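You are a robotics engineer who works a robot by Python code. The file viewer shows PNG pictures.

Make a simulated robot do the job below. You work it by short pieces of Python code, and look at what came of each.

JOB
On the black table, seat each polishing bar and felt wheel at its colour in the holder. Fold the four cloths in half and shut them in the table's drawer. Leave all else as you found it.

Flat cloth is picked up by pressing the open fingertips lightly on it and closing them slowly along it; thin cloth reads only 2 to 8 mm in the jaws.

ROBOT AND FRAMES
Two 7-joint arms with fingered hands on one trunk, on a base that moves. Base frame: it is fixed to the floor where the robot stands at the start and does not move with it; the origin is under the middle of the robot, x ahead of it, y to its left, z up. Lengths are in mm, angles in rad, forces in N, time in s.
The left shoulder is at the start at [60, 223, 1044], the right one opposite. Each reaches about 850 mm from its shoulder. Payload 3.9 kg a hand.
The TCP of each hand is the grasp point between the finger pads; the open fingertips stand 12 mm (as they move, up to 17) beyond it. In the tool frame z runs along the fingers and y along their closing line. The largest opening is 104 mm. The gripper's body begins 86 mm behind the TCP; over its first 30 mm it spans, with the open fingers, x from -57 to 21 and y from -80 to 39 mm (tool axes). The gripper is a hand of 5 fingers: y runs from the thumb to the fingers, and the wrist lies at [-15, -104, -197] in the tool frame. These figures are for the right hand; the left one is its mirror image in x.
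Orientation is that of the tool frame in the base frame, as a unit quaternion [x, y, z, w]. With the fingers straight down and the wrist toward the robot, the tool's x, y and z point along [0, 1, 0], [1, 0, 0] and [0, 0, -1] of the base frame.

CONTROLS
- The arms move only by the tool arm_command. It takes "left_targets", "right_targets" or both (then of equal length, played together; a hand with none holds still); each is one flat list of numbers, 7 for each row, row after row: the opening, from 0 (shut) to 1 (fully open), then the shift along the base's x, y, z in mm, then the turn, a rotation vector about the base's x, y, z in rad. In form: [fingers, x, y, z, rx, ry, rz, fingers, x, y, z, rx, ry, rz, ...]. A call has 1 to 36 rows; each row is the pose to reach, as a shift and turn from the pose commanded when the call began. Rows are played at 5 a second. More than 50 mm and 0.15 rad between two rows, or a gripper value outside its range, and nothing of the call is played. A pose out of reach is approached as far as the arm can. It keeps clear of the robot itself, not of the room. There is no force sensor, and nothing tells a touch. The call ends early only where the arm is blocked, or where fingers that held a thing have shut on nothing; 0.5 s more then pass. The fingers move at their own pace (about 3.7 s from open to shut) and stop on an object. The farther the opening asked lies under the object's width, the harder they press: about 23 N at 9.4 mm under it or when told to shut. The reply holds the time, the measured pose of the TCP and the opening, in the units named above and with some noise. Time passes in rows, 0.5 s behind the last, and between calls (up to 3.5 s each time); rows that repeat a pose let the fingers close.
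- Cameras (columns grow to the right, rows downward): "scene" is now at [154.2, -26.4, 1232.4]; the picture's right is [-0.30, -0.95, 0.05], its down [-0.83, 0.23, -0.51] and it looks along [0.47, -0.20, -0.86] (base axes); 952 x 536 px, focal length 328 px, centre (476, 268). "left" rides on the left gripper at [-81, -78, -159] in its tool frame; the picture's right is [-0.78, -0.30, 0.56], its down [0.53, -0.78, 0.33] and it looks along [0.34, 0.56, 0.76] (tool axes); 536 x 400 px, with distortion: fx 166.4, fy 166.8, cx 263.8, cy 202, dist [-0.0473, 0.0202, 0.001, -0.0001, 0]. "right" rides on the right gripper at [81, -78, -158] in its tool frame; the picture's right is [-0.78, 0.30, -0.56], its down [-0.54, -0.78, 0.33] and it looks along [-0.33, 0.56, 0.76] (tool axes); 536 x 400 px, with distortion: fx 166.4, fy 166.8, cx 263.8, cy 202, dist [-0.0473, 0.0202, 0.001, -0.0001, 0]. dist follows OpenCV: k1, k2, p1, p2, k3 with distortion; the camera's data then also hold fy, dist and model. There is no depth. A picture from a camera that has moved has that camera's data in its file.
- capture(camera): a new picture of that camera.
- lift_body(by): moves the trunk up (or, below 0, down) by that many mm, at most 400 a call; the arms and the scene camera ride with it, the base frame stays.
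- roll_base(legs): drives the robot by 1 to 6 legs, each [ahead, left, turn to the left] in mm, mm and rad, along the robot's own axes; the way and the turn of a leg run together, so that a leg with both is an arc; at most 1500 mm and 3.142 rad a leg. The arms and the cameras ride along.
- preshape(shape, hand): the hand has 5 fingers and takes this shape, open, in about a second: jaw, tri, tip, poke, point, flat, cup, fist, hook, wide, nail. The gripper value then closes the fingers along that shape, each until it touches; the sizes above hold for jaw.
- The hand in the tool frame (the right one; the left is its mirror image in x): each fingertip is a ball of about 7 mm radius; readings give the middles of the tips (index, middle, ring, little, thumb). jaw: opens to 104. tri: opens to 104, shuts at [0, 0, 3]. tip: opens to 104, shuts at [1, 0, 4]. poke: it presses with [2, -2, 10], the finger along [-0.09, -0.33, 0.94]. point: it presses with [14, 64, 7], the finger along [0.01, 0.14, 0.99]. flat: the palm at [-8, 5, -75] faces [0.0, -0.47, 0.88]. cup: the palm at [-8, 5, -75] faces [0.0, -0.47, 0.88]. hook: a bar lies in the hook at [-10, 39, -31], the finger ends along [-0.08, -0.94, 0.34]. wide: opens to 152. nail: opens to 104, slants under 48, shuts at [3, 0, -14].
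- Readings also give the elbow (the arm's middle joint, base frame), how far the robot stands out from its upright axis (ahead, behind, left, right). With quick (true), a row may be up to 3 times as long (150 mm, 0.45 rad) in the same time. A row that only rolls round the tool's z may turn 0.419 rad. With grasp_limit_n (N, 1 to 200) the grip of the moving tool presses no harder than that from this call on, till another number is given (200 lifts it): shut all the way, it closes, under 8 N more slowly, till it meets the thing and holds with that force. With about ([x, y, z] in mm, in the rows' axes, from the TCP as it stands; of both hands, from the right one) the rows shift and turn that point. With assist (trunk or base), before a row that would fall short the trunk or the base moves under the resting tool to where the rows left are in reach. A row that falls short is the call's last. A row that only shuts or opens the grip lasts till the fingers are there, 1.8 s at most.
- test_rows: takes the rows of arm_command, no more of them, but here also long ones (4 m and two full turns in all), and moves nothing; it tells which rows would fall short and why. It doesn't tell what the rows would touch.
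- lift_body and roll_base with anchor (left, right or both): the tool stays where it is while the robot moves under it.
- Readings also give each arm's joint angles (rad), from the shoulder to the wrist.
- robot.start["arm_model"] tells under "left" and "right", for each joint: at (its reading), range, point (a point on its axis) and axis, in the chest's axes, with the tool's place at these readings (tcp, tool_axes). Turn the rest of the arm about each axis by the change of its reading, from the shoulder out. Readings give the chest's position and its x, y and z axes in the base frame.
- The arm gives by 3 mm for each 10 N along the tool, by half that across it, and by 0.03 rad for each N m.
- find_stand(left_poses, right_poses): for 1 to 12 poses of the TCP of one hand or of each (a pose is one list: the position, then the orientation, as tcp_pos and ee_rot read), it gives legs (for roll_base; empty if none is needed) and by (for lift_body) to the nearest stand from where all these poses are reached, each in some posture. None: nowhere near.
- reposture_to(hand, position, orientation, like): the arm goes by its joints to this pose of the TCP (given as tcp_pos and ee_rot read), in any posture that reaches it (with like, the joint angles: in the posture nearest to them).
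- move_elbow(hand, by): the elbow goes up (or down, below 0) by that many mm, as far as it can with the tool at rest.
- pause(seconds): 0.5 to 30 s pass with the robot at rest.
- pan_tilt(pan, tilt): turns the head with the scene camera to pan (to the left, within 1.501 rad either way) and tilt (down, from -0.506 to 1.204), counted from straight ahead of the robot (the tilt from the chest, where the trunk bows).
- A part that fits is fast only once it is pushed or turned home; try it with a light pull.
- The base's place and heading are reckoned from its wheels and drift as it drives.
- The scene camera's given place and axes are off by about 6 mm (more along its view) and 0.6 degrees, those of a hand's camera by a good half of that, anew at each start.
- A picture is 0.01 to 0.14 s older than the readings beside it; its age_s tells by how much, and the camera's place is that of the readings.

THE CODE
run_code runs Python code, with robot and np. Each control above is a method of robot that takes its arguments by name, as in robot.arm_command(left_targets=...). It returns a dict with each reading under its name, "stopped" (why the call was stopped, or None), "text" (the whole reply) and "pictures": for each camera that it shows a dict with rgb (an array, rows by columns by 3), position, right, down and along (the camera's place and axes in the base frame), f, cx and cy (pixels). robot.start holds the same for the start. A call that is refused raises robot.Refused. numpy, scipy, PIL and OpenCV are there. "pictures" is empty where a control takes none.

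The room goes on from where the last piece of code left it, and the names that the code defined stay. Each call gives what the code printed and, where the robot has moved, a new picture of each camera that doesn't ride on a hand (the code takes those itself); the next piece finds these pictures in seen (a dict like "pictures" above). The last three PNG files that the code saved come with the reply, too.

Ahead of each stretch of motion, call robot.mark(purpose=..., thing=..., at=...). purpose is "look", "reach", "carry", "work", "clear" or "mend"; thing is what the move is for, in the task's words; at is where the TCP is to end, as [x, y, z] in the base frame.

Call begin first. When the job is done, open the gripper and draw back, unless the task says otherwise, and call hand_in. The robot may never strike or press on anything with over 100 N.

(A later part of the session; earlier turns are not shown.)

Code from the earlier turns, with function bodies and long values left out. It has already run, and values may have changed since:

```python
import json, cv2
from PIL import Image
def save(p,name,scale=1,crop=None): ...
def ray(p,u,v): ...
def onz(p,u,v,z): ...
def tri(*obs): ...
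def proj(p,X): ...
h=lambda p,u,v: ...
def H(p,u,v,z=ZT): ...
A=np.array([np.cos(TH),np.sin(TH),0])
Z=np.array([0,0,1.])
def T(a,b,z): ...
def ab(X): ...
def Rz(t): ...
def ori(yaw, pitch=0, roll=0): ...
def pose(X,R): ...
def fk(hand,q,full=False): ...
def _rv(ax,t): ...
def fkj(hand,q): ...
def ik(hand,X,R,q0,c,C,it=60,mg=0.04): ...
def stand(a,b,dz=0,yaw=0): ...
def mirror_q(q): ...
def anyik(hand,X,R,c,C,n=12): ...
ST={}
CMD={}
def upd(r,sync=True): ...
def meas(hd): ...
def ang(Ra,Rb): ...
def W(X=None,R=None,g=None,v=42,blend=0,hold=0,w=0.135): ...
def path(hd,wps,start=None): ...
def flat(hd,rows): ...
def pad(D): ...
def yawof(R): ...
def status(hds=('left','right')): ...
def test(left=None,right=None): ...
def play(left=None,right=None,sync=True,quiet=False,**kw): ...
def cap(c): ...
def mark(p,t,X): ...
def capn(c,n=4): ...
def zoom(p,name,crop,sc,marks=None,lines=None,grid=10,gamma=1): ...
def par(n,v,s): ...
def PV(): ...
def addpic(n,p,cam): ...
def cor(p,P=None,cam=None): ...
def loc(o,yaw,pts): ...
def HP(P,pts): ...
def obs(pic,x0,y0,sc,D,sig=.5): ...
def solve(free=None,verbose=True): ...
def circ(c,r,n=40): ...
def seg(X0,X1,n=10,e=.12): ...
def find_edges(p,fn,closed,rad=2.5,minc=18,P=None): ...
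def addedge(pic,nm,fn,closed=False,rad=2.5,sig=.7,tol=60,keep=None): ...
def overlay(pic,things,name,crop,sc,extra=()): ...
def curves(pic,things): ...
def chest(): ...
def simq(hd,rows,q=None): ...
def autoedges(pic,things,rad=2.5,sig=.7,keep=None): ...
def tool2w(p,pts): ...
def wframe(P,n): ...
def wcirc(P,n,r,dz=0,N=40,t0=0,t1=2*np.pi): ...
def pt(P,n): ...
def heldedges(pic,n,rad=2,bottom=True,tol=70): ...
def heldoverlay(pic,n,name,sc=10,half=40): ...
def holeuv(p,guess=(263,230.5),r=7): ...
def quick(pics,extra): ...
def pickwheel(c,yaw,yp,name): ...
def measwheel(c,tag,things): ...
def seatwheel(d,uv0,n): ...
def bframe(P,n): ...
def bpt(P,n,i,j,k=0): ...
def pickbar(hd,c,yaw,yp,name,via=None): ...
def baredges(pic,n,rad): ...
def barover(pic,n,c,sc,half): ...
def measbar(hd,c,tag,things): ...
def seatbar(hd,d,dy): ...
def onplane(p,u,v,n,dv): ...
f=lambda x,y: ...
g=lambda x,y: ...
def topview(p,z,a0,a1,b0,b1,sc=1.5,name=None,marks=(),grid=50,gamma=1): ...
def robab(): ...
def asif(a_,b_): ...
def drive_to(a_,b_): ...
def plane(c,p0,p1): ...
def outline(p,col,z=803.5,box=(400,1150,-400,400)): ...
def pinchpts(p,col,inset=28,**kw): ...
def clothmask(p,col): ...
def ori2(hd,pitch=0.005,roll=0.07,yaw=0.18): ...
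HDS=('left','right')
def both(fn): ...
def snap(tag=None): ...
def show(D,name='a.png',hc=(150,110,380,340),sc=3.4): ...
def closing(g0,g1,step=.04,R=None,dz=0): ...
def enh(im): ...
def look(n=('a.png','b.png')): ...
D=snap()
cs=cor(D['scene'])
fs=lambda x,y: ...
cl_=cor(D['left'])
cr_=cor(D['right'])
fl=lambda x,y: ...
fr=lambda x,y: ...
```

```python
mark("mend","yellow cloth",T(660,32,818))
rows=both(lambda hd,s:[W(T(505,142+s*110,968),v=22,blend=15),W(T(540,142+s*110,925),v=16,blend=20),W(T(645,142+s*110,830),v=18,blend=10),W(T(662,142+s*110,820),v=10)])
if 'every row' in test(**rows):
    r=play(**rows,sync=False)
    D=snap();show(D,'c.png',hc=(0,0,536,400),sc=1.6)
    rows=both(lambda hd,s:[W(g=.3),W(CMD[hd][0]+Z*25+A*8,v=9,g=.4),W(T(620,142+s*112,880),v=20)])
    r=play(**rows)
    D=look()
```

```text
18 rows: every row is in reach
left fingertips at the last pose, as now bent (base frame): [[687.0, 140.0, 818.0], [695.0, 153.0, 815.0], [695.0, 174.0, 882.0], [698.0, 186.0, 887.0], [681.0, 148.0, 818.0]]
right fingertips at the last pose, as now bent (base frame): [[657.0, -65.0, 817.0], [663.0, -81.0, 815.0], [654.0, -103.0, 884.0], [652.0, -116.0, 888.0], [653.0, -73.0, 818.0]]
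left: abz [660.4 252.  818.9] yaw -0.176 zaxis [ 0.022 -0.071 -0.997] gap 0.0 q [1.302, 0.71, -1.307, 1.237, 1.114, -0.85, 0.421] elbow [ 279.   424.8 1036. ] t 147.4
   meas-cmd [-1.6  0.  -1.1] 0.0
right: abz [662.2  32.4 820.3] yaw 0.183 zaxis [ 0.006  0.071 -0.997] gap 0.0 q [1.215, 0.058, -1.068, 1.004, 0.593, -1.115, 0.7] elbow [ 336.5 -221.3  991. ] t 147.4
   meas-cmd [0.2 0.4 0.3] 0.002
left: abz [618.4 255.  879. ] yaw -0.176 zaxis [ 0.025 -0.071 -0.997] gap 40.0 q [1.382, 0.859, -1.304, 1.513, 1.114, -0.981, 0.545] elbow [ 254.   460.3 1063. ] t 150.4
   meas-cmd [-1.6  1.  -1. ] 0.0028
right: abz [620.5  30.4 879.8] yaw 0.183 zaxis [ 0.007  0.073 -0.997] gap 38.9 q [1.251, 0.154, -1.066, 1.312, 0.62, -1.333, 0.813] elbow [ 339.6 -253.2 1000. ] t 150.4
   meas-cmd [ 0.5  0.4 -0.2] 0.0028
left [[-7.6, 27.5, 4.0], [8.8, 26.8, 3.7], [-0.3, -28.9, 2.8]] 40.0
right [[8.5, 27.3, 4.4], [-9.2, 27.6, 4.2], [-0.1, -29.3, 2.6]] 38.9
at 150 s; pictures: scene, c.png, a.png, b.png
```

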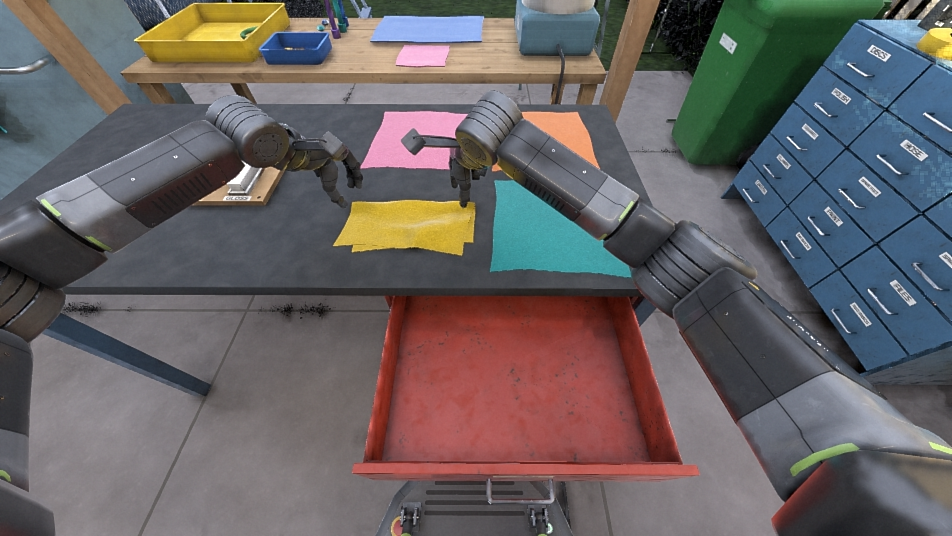

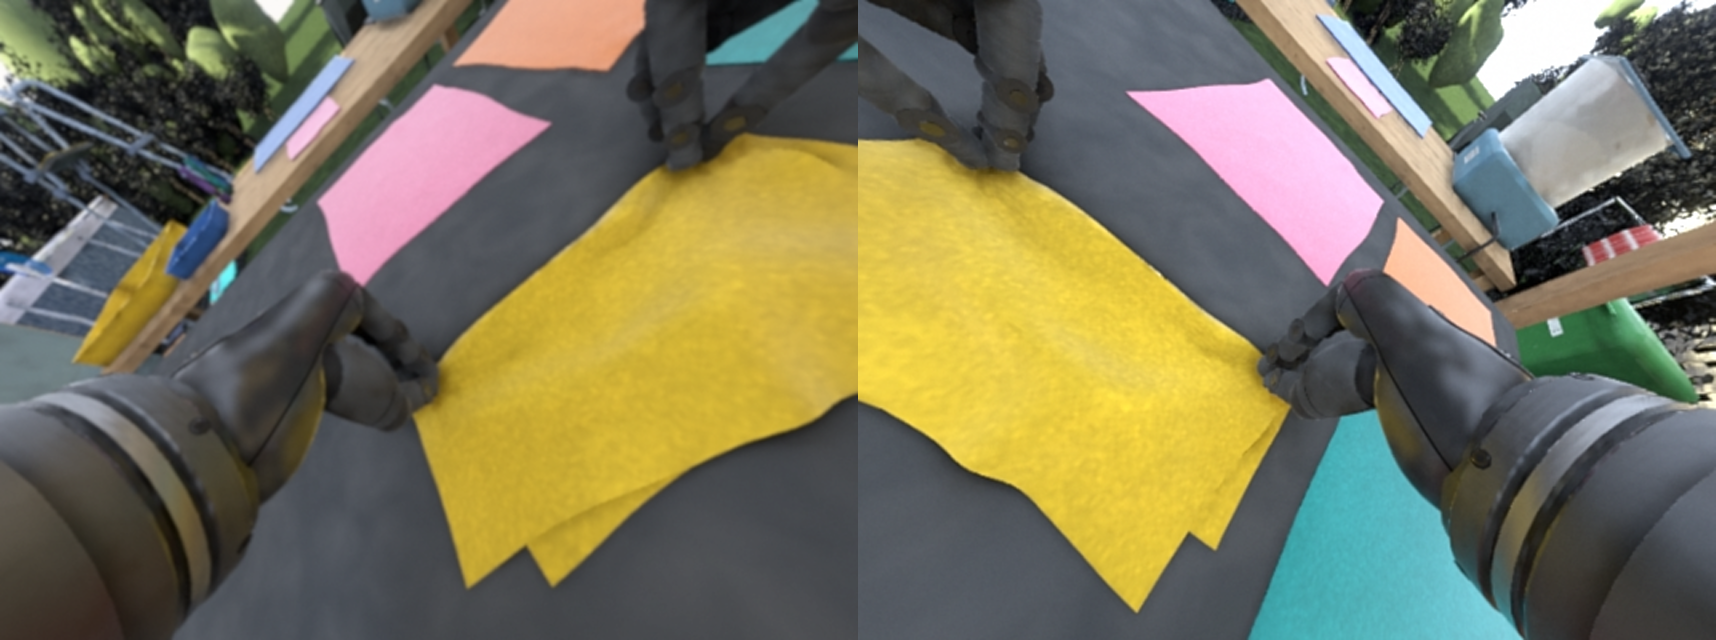

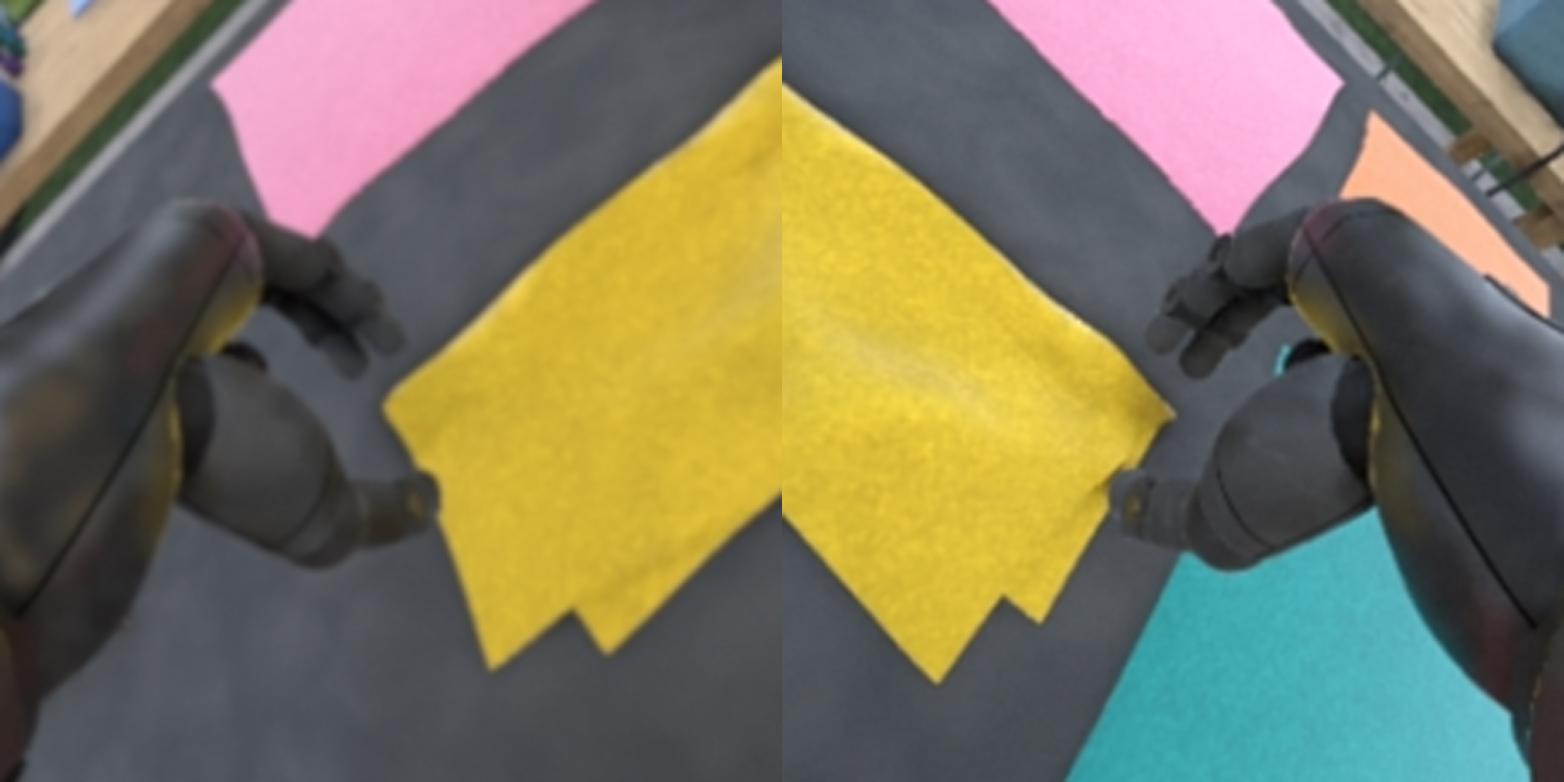

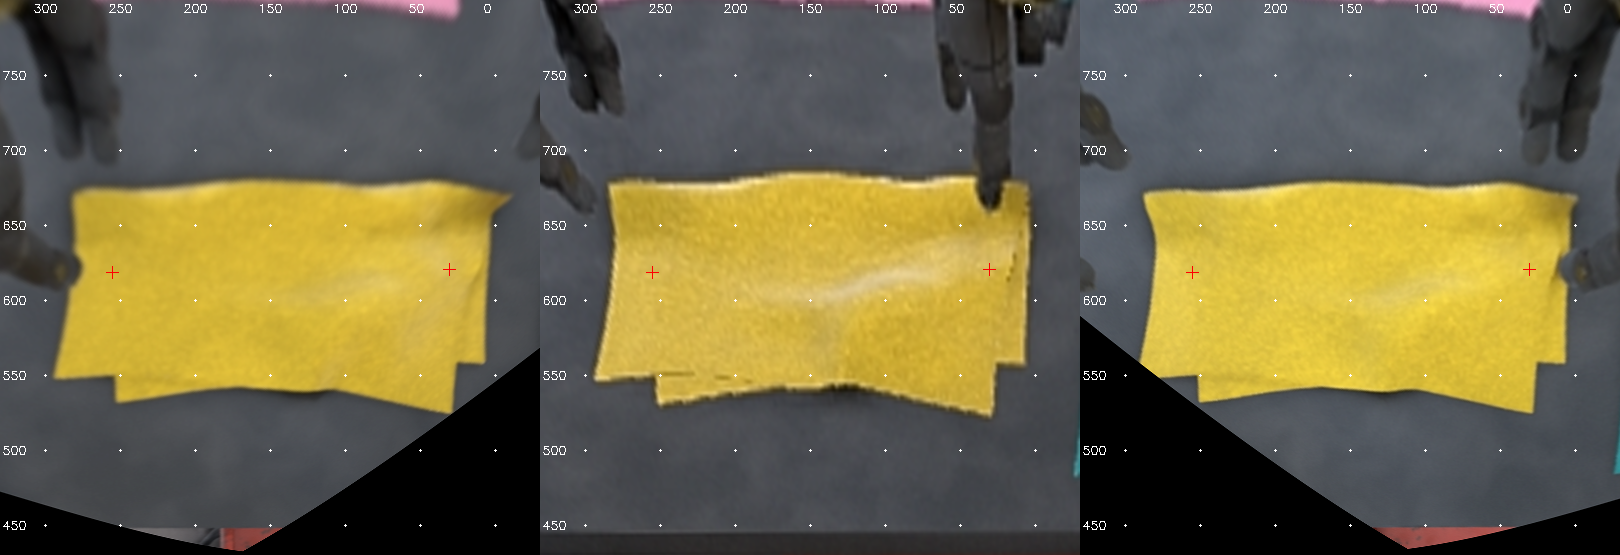

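```python
def slay(hd,s,ae=382,zf=651,cb=-70,hw=111,o=0):
    b_=cb+s*hw
    up=[W(T(ae+75,b_+0,1088)+o,ori2(hd,.3),blend=40,v=35)]
    down=[W(T(ae+14,b_,1040)+o,ori2(hd,.2),blend=30,v=25),W(T(ae+14,b_,zf+294)+o,ori2(hd,0),v=25,blend=12),W(T(ae-148,b_,zf+132)+o,ori2(hd,-.25),v=18)]
    over=[W(T(ae-55,b_,zf+98)+o,ori2(hd,-.1),v=16,blend=50),W(T(ae-6,b_,zf+28)+o,ori2(hd,.12),v=14)]
    return up,down,over
for ra in(-110,-140):
    o=asif(ra,3)
    rows=both(lambda hd,s:[W(T(540,160+s*110,813)+o,ori2(hd)),W(T(540,160+s*110,900)+o,blend=40)]+sum(slay(hd,s,o=o),[]))
    print(ra)
    for hd in HDS:
        q=simq(hd,rows[hd]);print(hd,[(i,round(x[1])) for i,x in enumerate(q) if x[1]>2],'q4',round(min(x[0][3] for x in q),2),round(max(x[0][3] for x in q),2),'q6',round(min(x[0][5] for x in q),2))
    test(**rows)
```

```text
-110
left [] q4 1.26 2.21 q6 -1.51
right [] q4 1.02 2.33 q6 -1.55
45 rows: every row is in reach
left fingertips at the last pose, as now bent (base frame): [[510.0, -54.0, 680.0], [516.0, -39.0, 679.0], [482.0, -7.0, 732.0], [484.0, 5.0, 738.0], [459.0, -28.0, 673.0]]
right fingertips at the last pose, as now bent (base frame): [[478.0, -246.0, 679.0], [478.0, -264.0, 678.0], [436.0, -284.0, 732.0], [434.0, -296.0, 737.0], [422.0, -256.0, 672.0]]
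-140
left [] q4 1.07 2.12 q6 -1.44
right [] q4 0.8 2.23 q6 -1.51
46 rows: every row is in reach
left fingertips at the last pose, as now bent (base frame): [[539.0, -59.0, 680.0], [545.0, -43.0, 679.0], [511.0, -11.0, 732.0], [513.0, 0.0, 738.0], [489.0, -33.0, 673.0]]
right fingertips at the last pose, as now bent (base frame): [[508.0, -251.0, 679.0], [507.0, -269.0, 678.0], [466.0, -289.0, 732.0], [464.0, -301.0, 737.0], [451.0, -261.0, 672.0]]
at 150 s; pictures: scene
```

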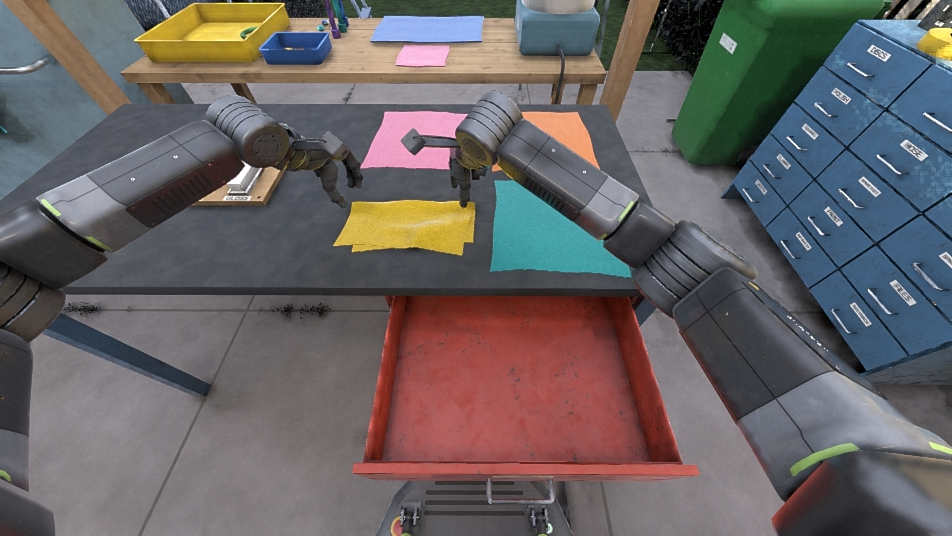

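```python
mark("reach","yellow cloth",T(527,53,813))
drive_to(-98,3);status()
D=snap()
def tops(D,name,z=802.5,box=(430,800,-30,330),sc=1.5,marks=None,gamma=1):
    Image.fromarray(np.hstack([topview(D[c],z,*box,sc,marks=marks if marks is not None else [ab(meas(hd)[0]) for hd in HDS],gamma=gamma)[0] for c in('left','scene','right')])).save(name)
Image.fromarray(np.vstack([topview(D[c],802.5,490,620,-20,320,4,grid=10 if 0 else 50,marks=[(549,271),(528,53)])[0] for c in('left','scene','right')])).save('a.png')
```

```text
None [-97.1   1.    0. ] [-95.7, 16.4, -0.154]
left: abz [523.7 254.7 878.2] yaw -0.176 zaxis [ 0.022 -0.071 -0.997] gap 40.0 q [1.382, 0.855, -1.304, 1.508, 1.115, -0.981, 0.543] elbow [ 158.8  460.1 1063. ] t 152.2
right: abz [525.   30.3 879.3] yaw 0.183 zaxis [ 0.006  0.071 -0.997] gap 38.9 q [1.251, 0.155, -1.065, 1.312, 0.621, -1.333, 0.812] elbow [ 243.4 -253.5 1000. ] t 152.2
at 152 s; pictures: scene, a.png
```

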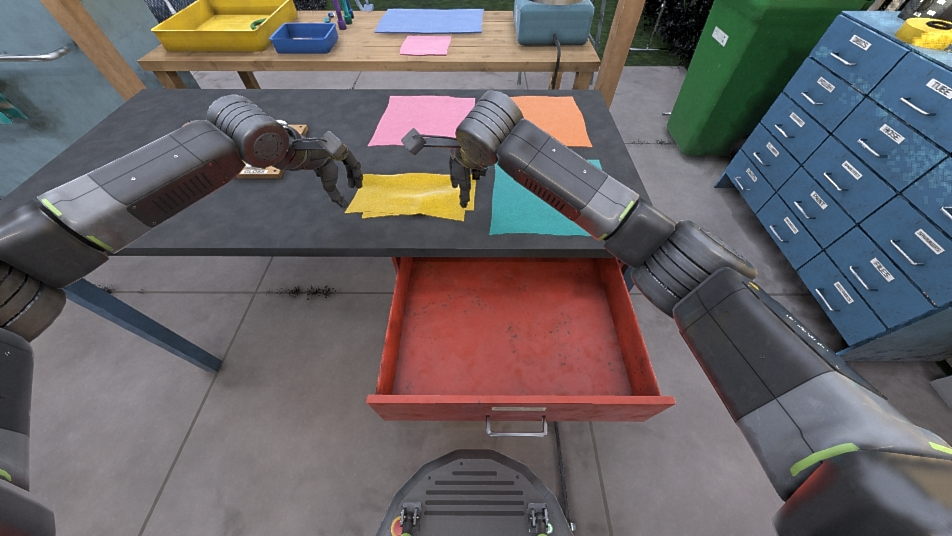

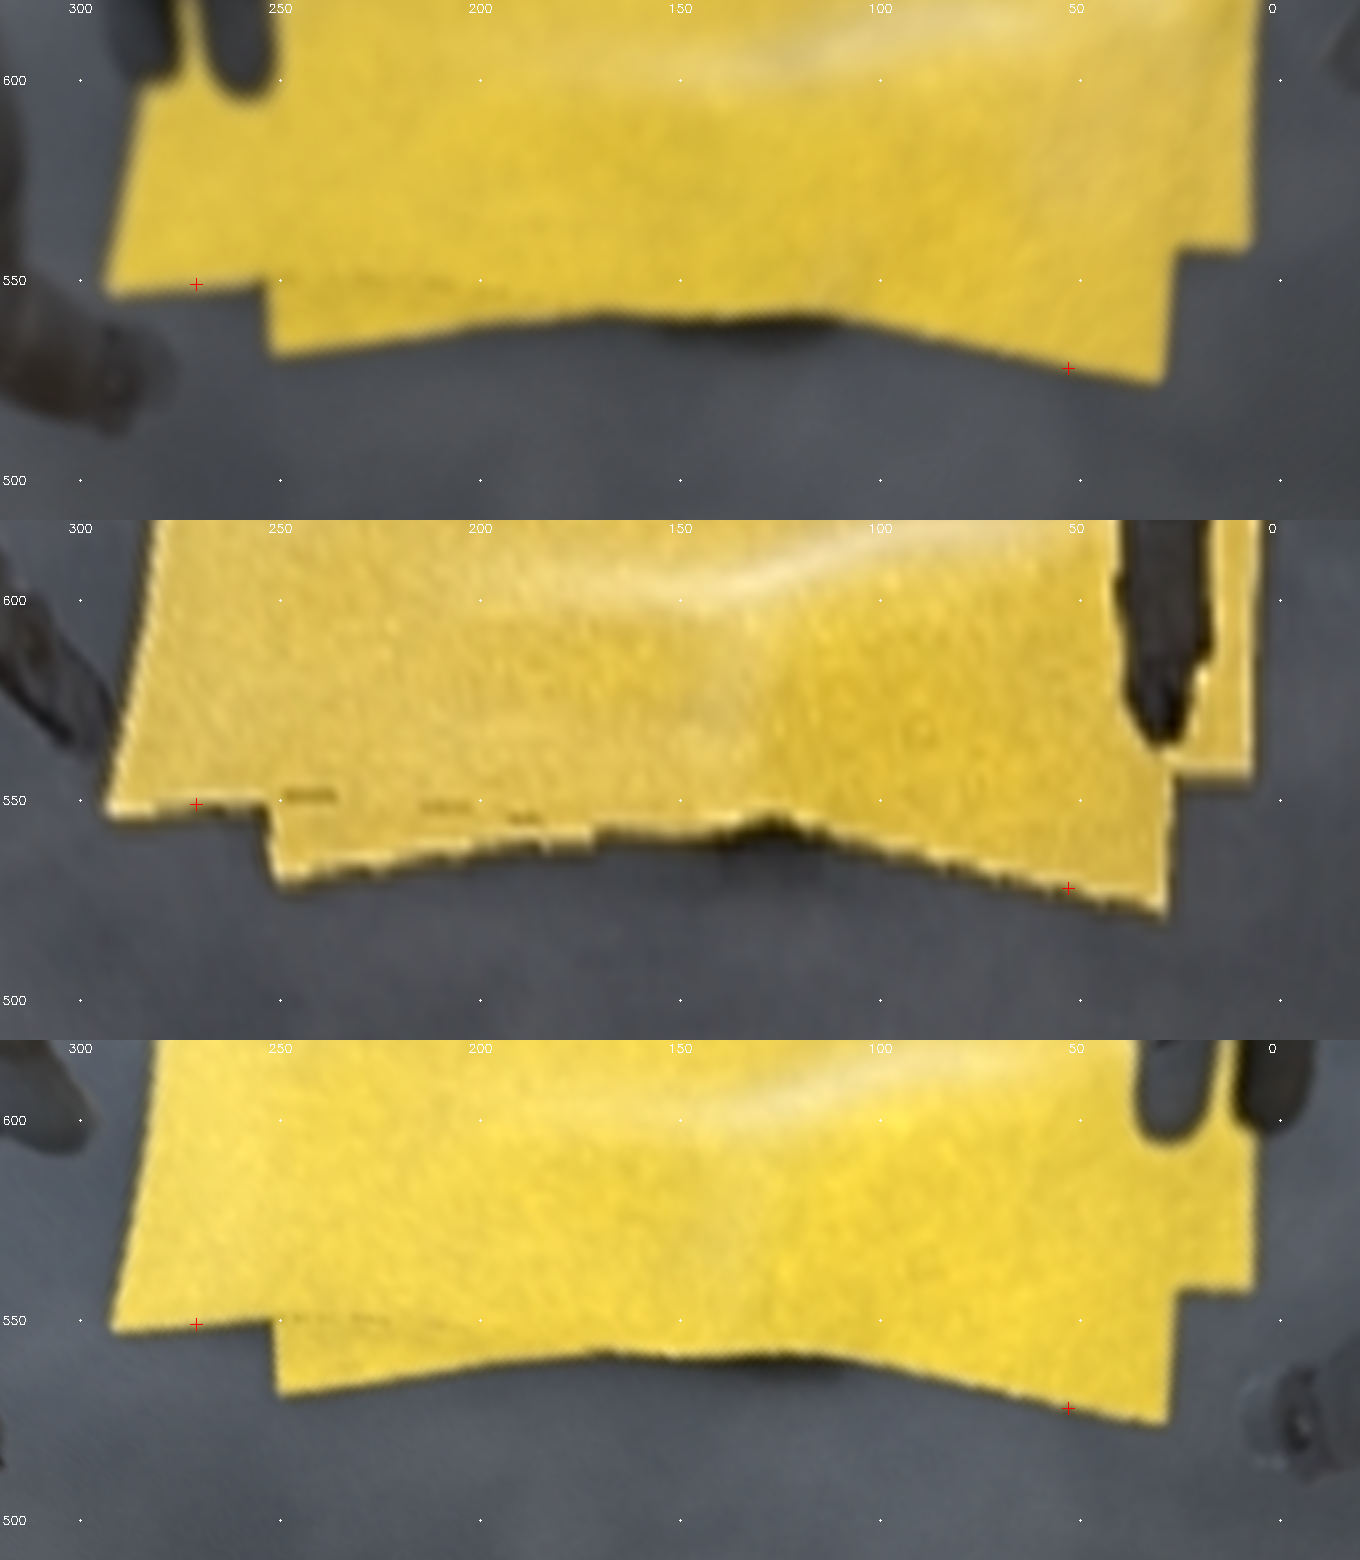

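```python
def pinch(PT,g=.22,z=812.0,pitch=.04,lift=22):
    rows=both(lambda hd,s:[W(T(*PT[hd],828),ori2(hd,pitch),g,v=30,blend=6),W(T(*PT[hd],816),v=8,blend=2),W(T(*PT[hd],z),v=3)])
    if 'every row' not in test(**rows):return False
    r=play(**rows,sync=False)
    if r['stopped']:return False
    for k in range(3):
        r=play(**{hd:[(T(*PT[hd],z),CMD[hd][1],0)]*2 for hd in HDS},sync=False)
        if not r['stopped']:break
    for hd in HDS:print(hd,np.array(ST[hd+'_fingertips'])[[0,1,4]].tolist(),ST[hd+'_finger_gap'])
    D=snap();show(D,'c.png')
    r=play(**both(lambda hd,s:[W(T(*PT[hd],z+lift),v=8)]),sync=False);return True
PT={'left':np.array([550,270]),'right':np.array([529.5,53])}
if pinch(PT): D=look()
```

```text
5 rows: every row is in reach
left fingertips at the last pose, as now bent (base frame): [[609.0, 162.0, 811.0], [614.0, 178.0, 810.0], [585.0, 209.0, 866.0], [588.0, 220.0, 872.0], [558.0, 188.0, 808.0]]
right fingertips at the last pose, as now bent (base frame): [[558.0, -22.0, 810.0], [558.0, -40.0, 809.0], [521.0, -61.0, 866.0], [519.0, -73.0, 871.0], [502.0, -32.0, 808.0]]
left: abz [549.  270.1 813. ] yaw -0.177 zaxis [ 0.042 -0.074 -0.996] gap 22.3 q [1.276, 0.789, -1.309, 1.323, 1.096, -0.817, 0.442] elbow [ 165.5  444.  1034. ] t 153.6
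   meas-cmd [-1.   0.1  1. ] 0.005
right: abz [528.6  52.9 812.3] yaw 0.185 zaxis [ 0.042  0.07  -0.997] gap 22.3 q [1.155, 0.093, -1.121, 1.208, 0.494, -1.183, 0.85] elbow [ 231.9 -232.1  970. ] t 153.6
   meas-cmd [-0.9 -0.1  0.3] 0.0058
left: abz [549.8 269.9 813.7] yaw -0.177 zaxis [ 0.043 -0.073 -0.996] gap 0.0 q [1.278, 0.789, -1.307, 1.321, 1.096, -0.817, 0.44] elbow [ 165.5  444.  1034. ] t 156.0
   meas-cmd [-0.2 -0.1  1.7] 0.0048
right: abz [529.   52.6 812.3] yaw 0.185 zaxis [ 0.042  0.07  -0.997] gap 0.0 q [1.155, 0.093, -1.121, 1.208, 0.494, -1.183, 0.848] elbow [ 231.9 -232.1  970. ] t 156.0
   meas-cmd [-0.5 -0.4  0.3] 0.0058
left [[-5.5, 3.5, 3.6], [6.9, 0.8, 3.6], [-0.1, -3.6, 3.6]] 0.0
right [[9.7, 0.3, 3.5], [-8.7, 0.2, 4.0], [0.6, 0.3, 2.6]] 0.0
left: abz [549.  270.1 834.4] yaw -0.177 zaxis [ 0.042 -0.074 -0.996] gap 0.0 q [1.306, 0.801, -1.293, 1.347, 1.112, -0.862, 0.44] elbow [ 166.   447.1 1042. ] t 161.0
   meas-cmd [-1.   0.1  0.4] 0.005
right: abz [528.6  53.2 834.5] yaw 0.185 zaxis [ 0.042  0.07  -0.997] gap 0.0 q [1.183, 0.094, -1.101, 1.234, 0.513, -1.23, 0.841] elbow [ 236.1 -233.4  978. ] t 161.0
   meas-cmd [-0.9  0.2  0.5] 0.0058
left [[-8.6, 4.2, 3.9], [8.4, 3.1, 4.8], [-1.4, -4.9, 3.7]] 0.0
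right [[10.7, 3.0, 3.3], [-10.4, 2.3, 4.4], [-0.4, -0.9, 2.4]] 0.0
at 162 s; pictures: scene, c.png, a.png, b.png
```

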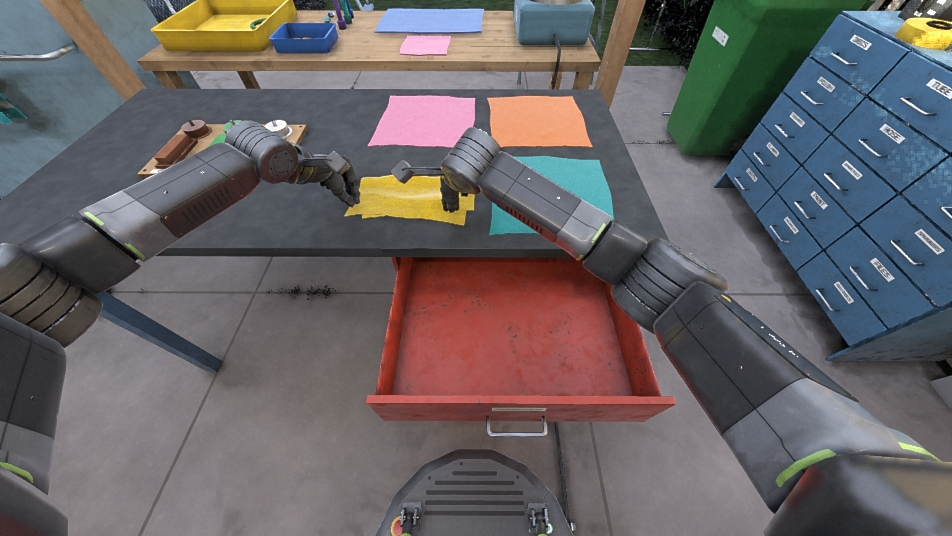

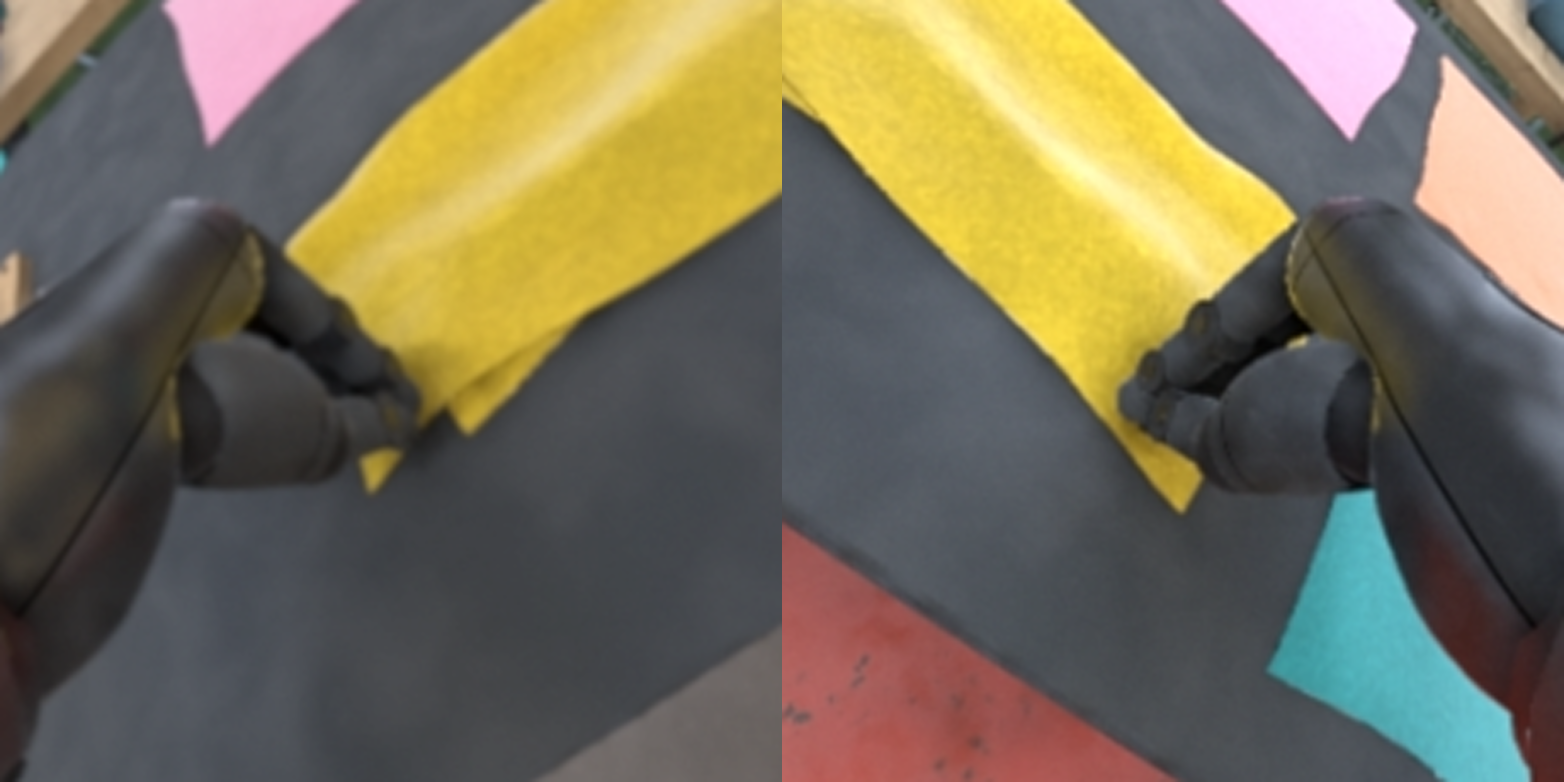

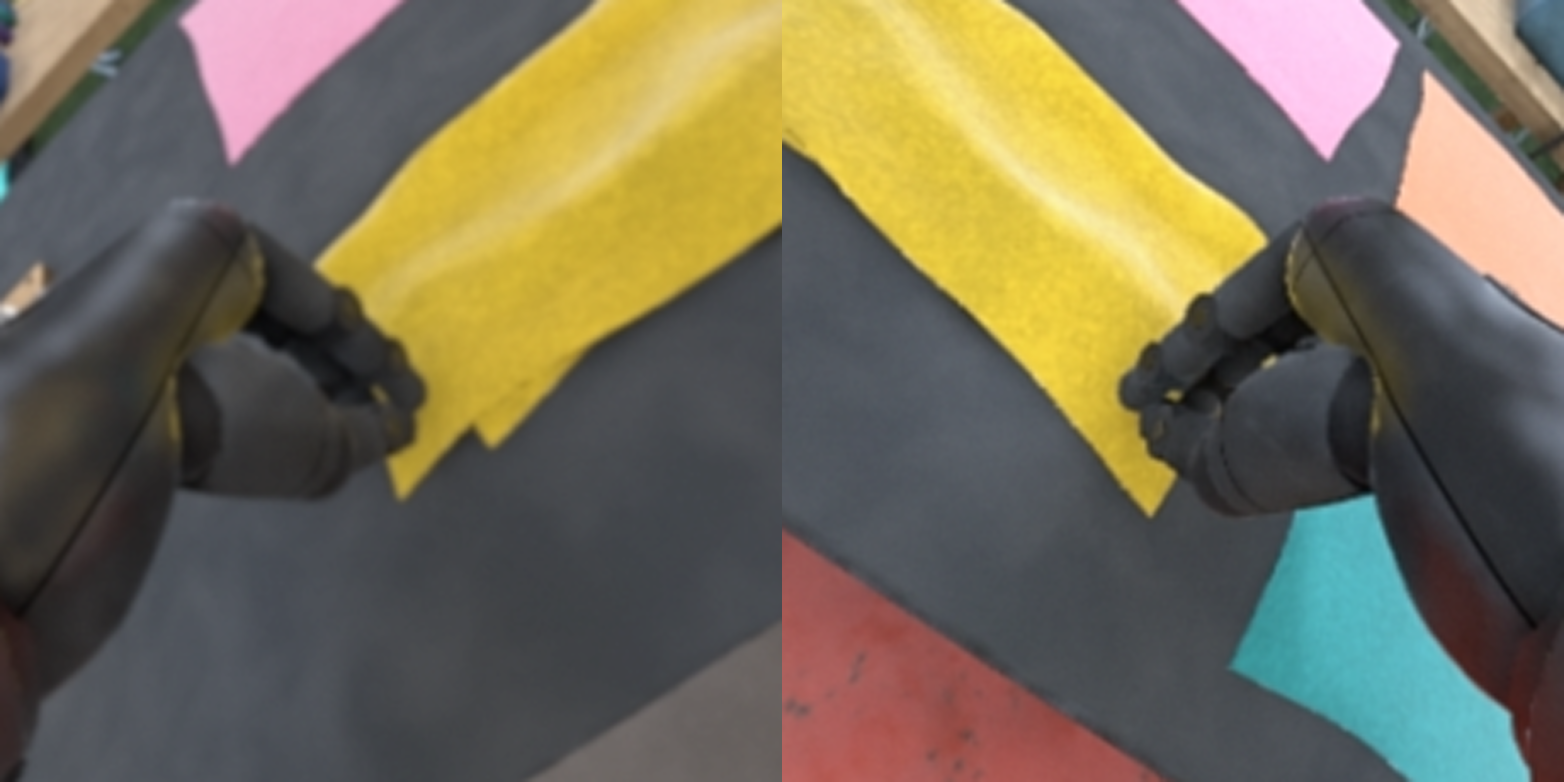

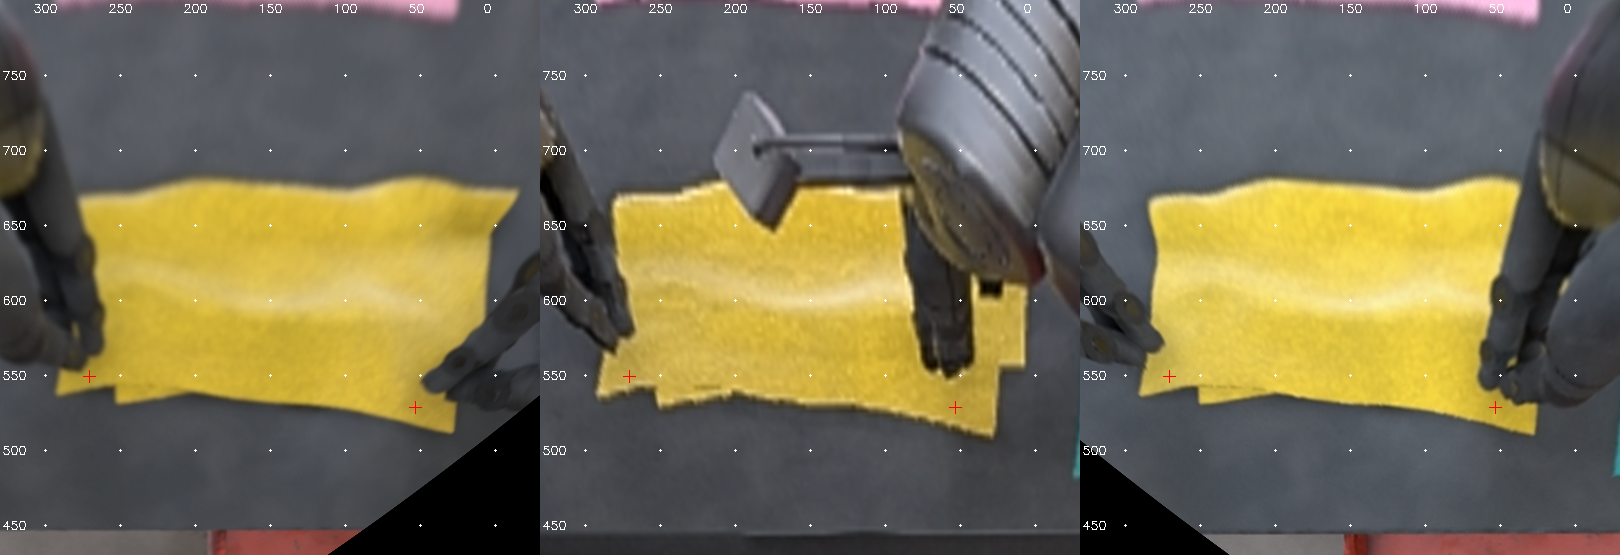

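```python
def pinch(PT,g=.33,z={'left':811.9,'right':811.1},pitch=.03,lift=22,pre=None):
    rows=both(lambda hd,s:(pre(hd,s) if pre else [])+[W(T(*PT[hd],828),ori2(hd,pitch),g,v=30,hold=0 if pre else 1),W(T(*PT[hd],816),v=8,blend=2),W(T(*PT[hd],z[hd]),v=3)])
    n=max(len(v) for v in rows.values());rows={k:[v[0]]*(n-len(v))+v for k,v in rows.items()}
    if 'every row' not in test(**rows):return False
    r=play(**rows,sync=False)
    if r['stopped']:return False
    Rc={hd:CMD[hd][1] for hd in HDS}
    for k in range(3):
        r=play(**{hd:[(T(*PT[hd],z[hd]),Rc[hd],0)]*2 for hd in HDS},sync=False)
        if not r['stopped']:break
    for hd in HDS:print(hd,np.array(ST[hd+'_fingertips'])[[0,1,4]].tolist(),ST[hd+'_finger_gap'])
    D={c:cap(c) for c in HDS}
    r=play(**both(lambda hd,s:[W(T(*PT[hd],z[hd]+lift),v=8)]),sync=False);show(D,'c.png');return True
mark("mend","yellow cloth",T(544,52,812))
PT={'left':np.array([567,268]),'right':np.array([544,52])}
if pinch(PT): D=look()
```

```text
6 rows: every row is in reach
left fingertips at the last pose, as now bent (base frame): [[602.0, 164.0, 810.0], [607.0, 182.0, 808.0], [602.0, 205.0, 871.0], [605.0, 216.0, 875.0], [597.0, 176.0, 810.0]]
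right fingertips at the last pose, as now bent (base frame): [[548.0, -25.0, 808.0], [548.0, -46.0, 807.0], [537.0, -64.0, 869.0], [536.0, -77.0, 874.0], [542.0, -35.0, 810.0]]
left: abz [566.5 267.7 813.6] yaw -0.177 zaxis [ 0.032 -0.075 -0.997] gap 35.6 q [1.306, 0.73, -1.325, 1.213, 1.15, -0.81, 0.377] elbow [ 180.1  429.1 1036. ] t 164.2
   meas-cmd [-0.5 -0.3  1.7] 0.006
right: abz [543.4  52.1 813.2] yaw 0.185 zaxis [ 0.032  0.07  -0.997] gap 33.5 q [1.189, 0.065, -1.122, 1.112, 0.532, -1.145, 0.81] elbow [ 236.5 -223.2  979. ] t 164.2
   meas-cmd [-0.6  0.1  2.1] 0.0061
left: abz [566.3 268.  812.3] yaw -0.177 zaxis [ 0.032 -0.075 -0.997] gap 0.0 q [1.304, 0.73, -1.325, 1.215, 1.148, -0.81, 0.379] elbow [ 179.9  430.1 1036. ] t 166.9
   meas-cmd [-0.7 -0.   0.4] 0.006
right: abz [543.   53.8 813.9] yaw 0.185 zaxis [ 0.033  0.072 -0.997] gap 0.0 q [1.189, 0.065, -1.121, 1.117, 0.532, -1.145, 0.812] elbow [ 236.5 -223.2  979. ] t 166.9
   meas-cmd [-1.   1.8  2.8] 0.0069
left [[-8.1, -2.4, 1.0], [8.0, -3.6, 2.0], [-0.7, -9.8, 2.2]] 0.0
right [[9.5, -1.3, 2.1], [-9.0, -0.9, 1.6], [-1.0, -12.8, 2.0]] 0.0
left: abz [566.6 267.7 834.2] yaw -0.176 zaxis [ 0.032 -0.072 -0.997] gap 0.0 q [1.335, 0.744, -1.309, 1.243, 1.157, -0.855, 0.382] elbow [ 179.4  433.  1044. ] t 168.1
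   meas-cmd [-0.4 -0.3  0.3] 0.0048
right: abz [543.9  51.9 833.6] yaw 0.185 zaxis [ 0.032  0.07  -0.997] gap 0.0 q [1.213, 0.07, -1.103, 1.143, 0.548, -1.19, 0.805] elbow [ 239.9 -225.7  987. ] t 168.1
   meas-cmd [-0.1 -0.1  0.5] 0.0061
left [[-8.7, 0.0, 2.8], [9.7, -1.9, 2.2], [-0.7, -8.2, 0.9]] 0.0
right [[9.0, -3.3, 2.1], [-7.8, -1.2, 3.2], [-1.1, -11.8, 2.2]] 0.0
at 168 s; pictures: scene, c.png, a.png, b.png
```

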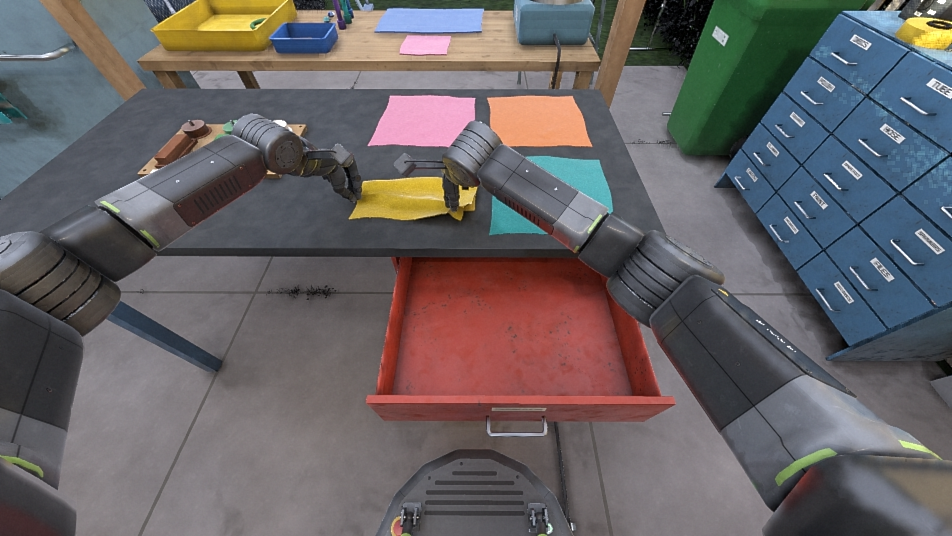

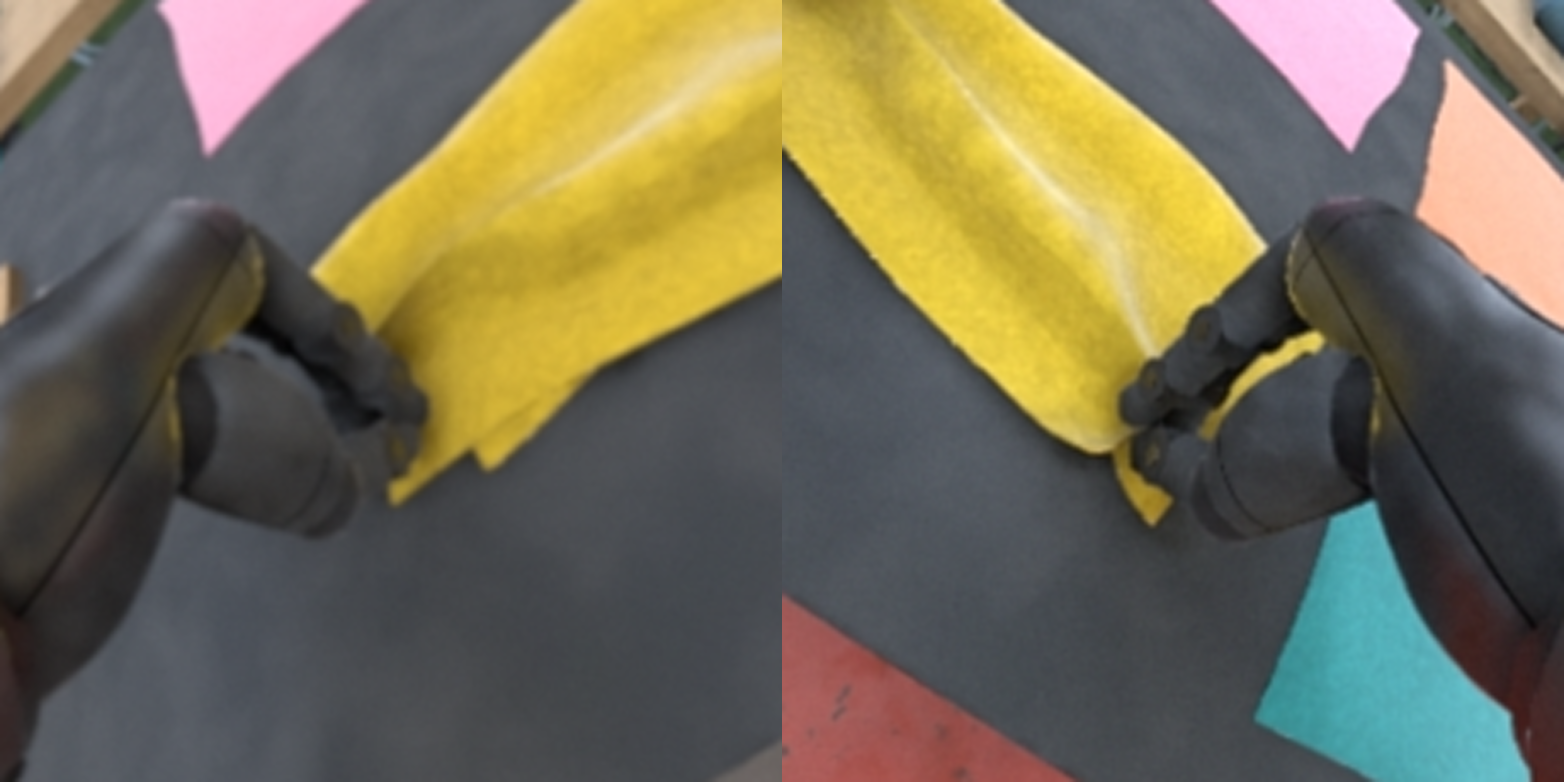

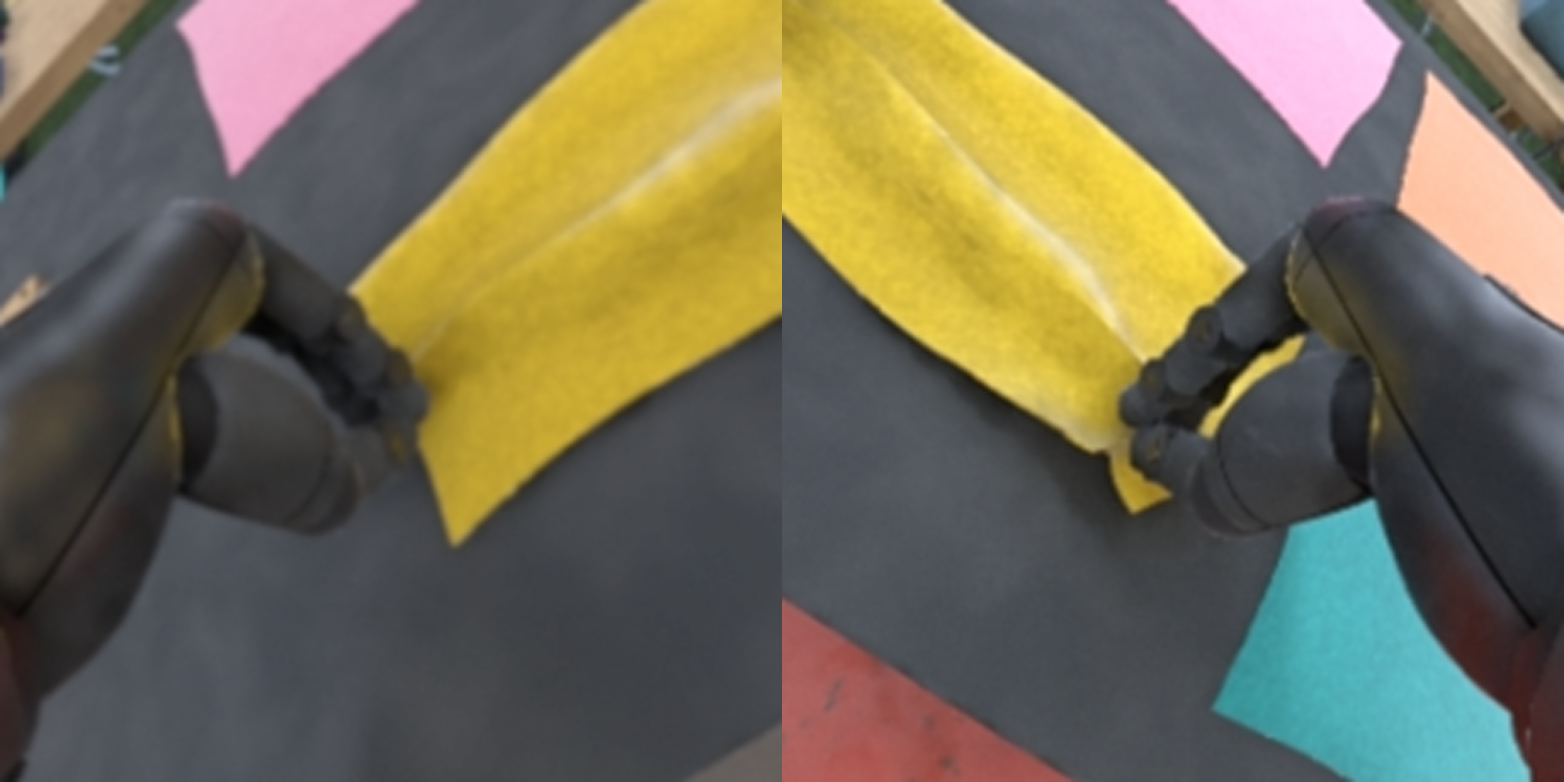

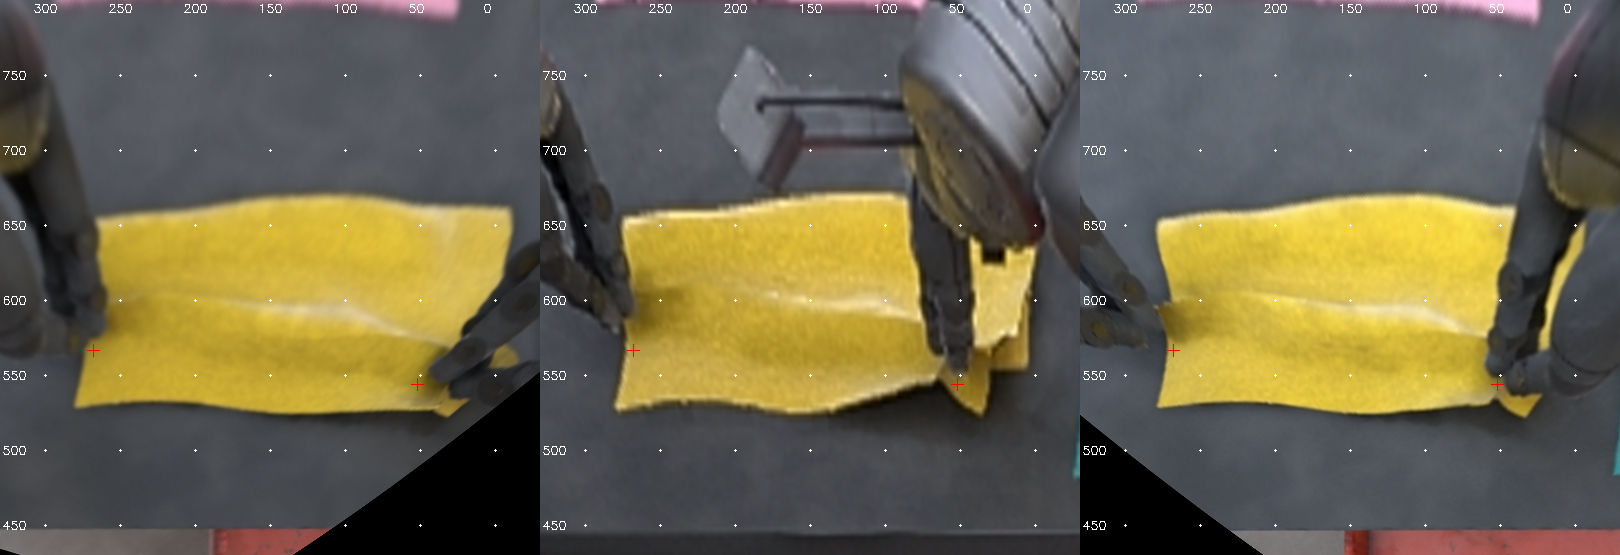

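```python
def crosslook(D,name='a.png',half=45,sc=8):
    ims=[]
    for c,hd in(('right','left'),('left','right')):
        u,v=proj(cor(D[c]),meas(hd)[0]-Z*10)[0];u=np.clip(u,half+20,536-half-20);v=np.clip(v,half,400-half)
        ims.append(zoom(D[c],None,(int(u)-half-10,int(v)-half,int(u)+half+10,int(v)+half),sc,gamma=.8))
    top=np.hstack(ims);ims=[]
    for hd in HDS:
        u,v=proj(cor(D['scene']),meas(hd)[0]-Z*10)[0]
        ims.append(cv2.resize(zoom(D['scene'],None,(int(u)-33,int(v)-22,int(u)+33,int(v)+22),12,gamma=.8),(top.shape[1]//2,int(top.shape[1]/2*44/66))))
    Image.fromarray(np.vstack([top,np.hstack(ims)])).save(name)
crosslook(D,sc=7)
```

```text
at 168 s; pictures: a.png
```

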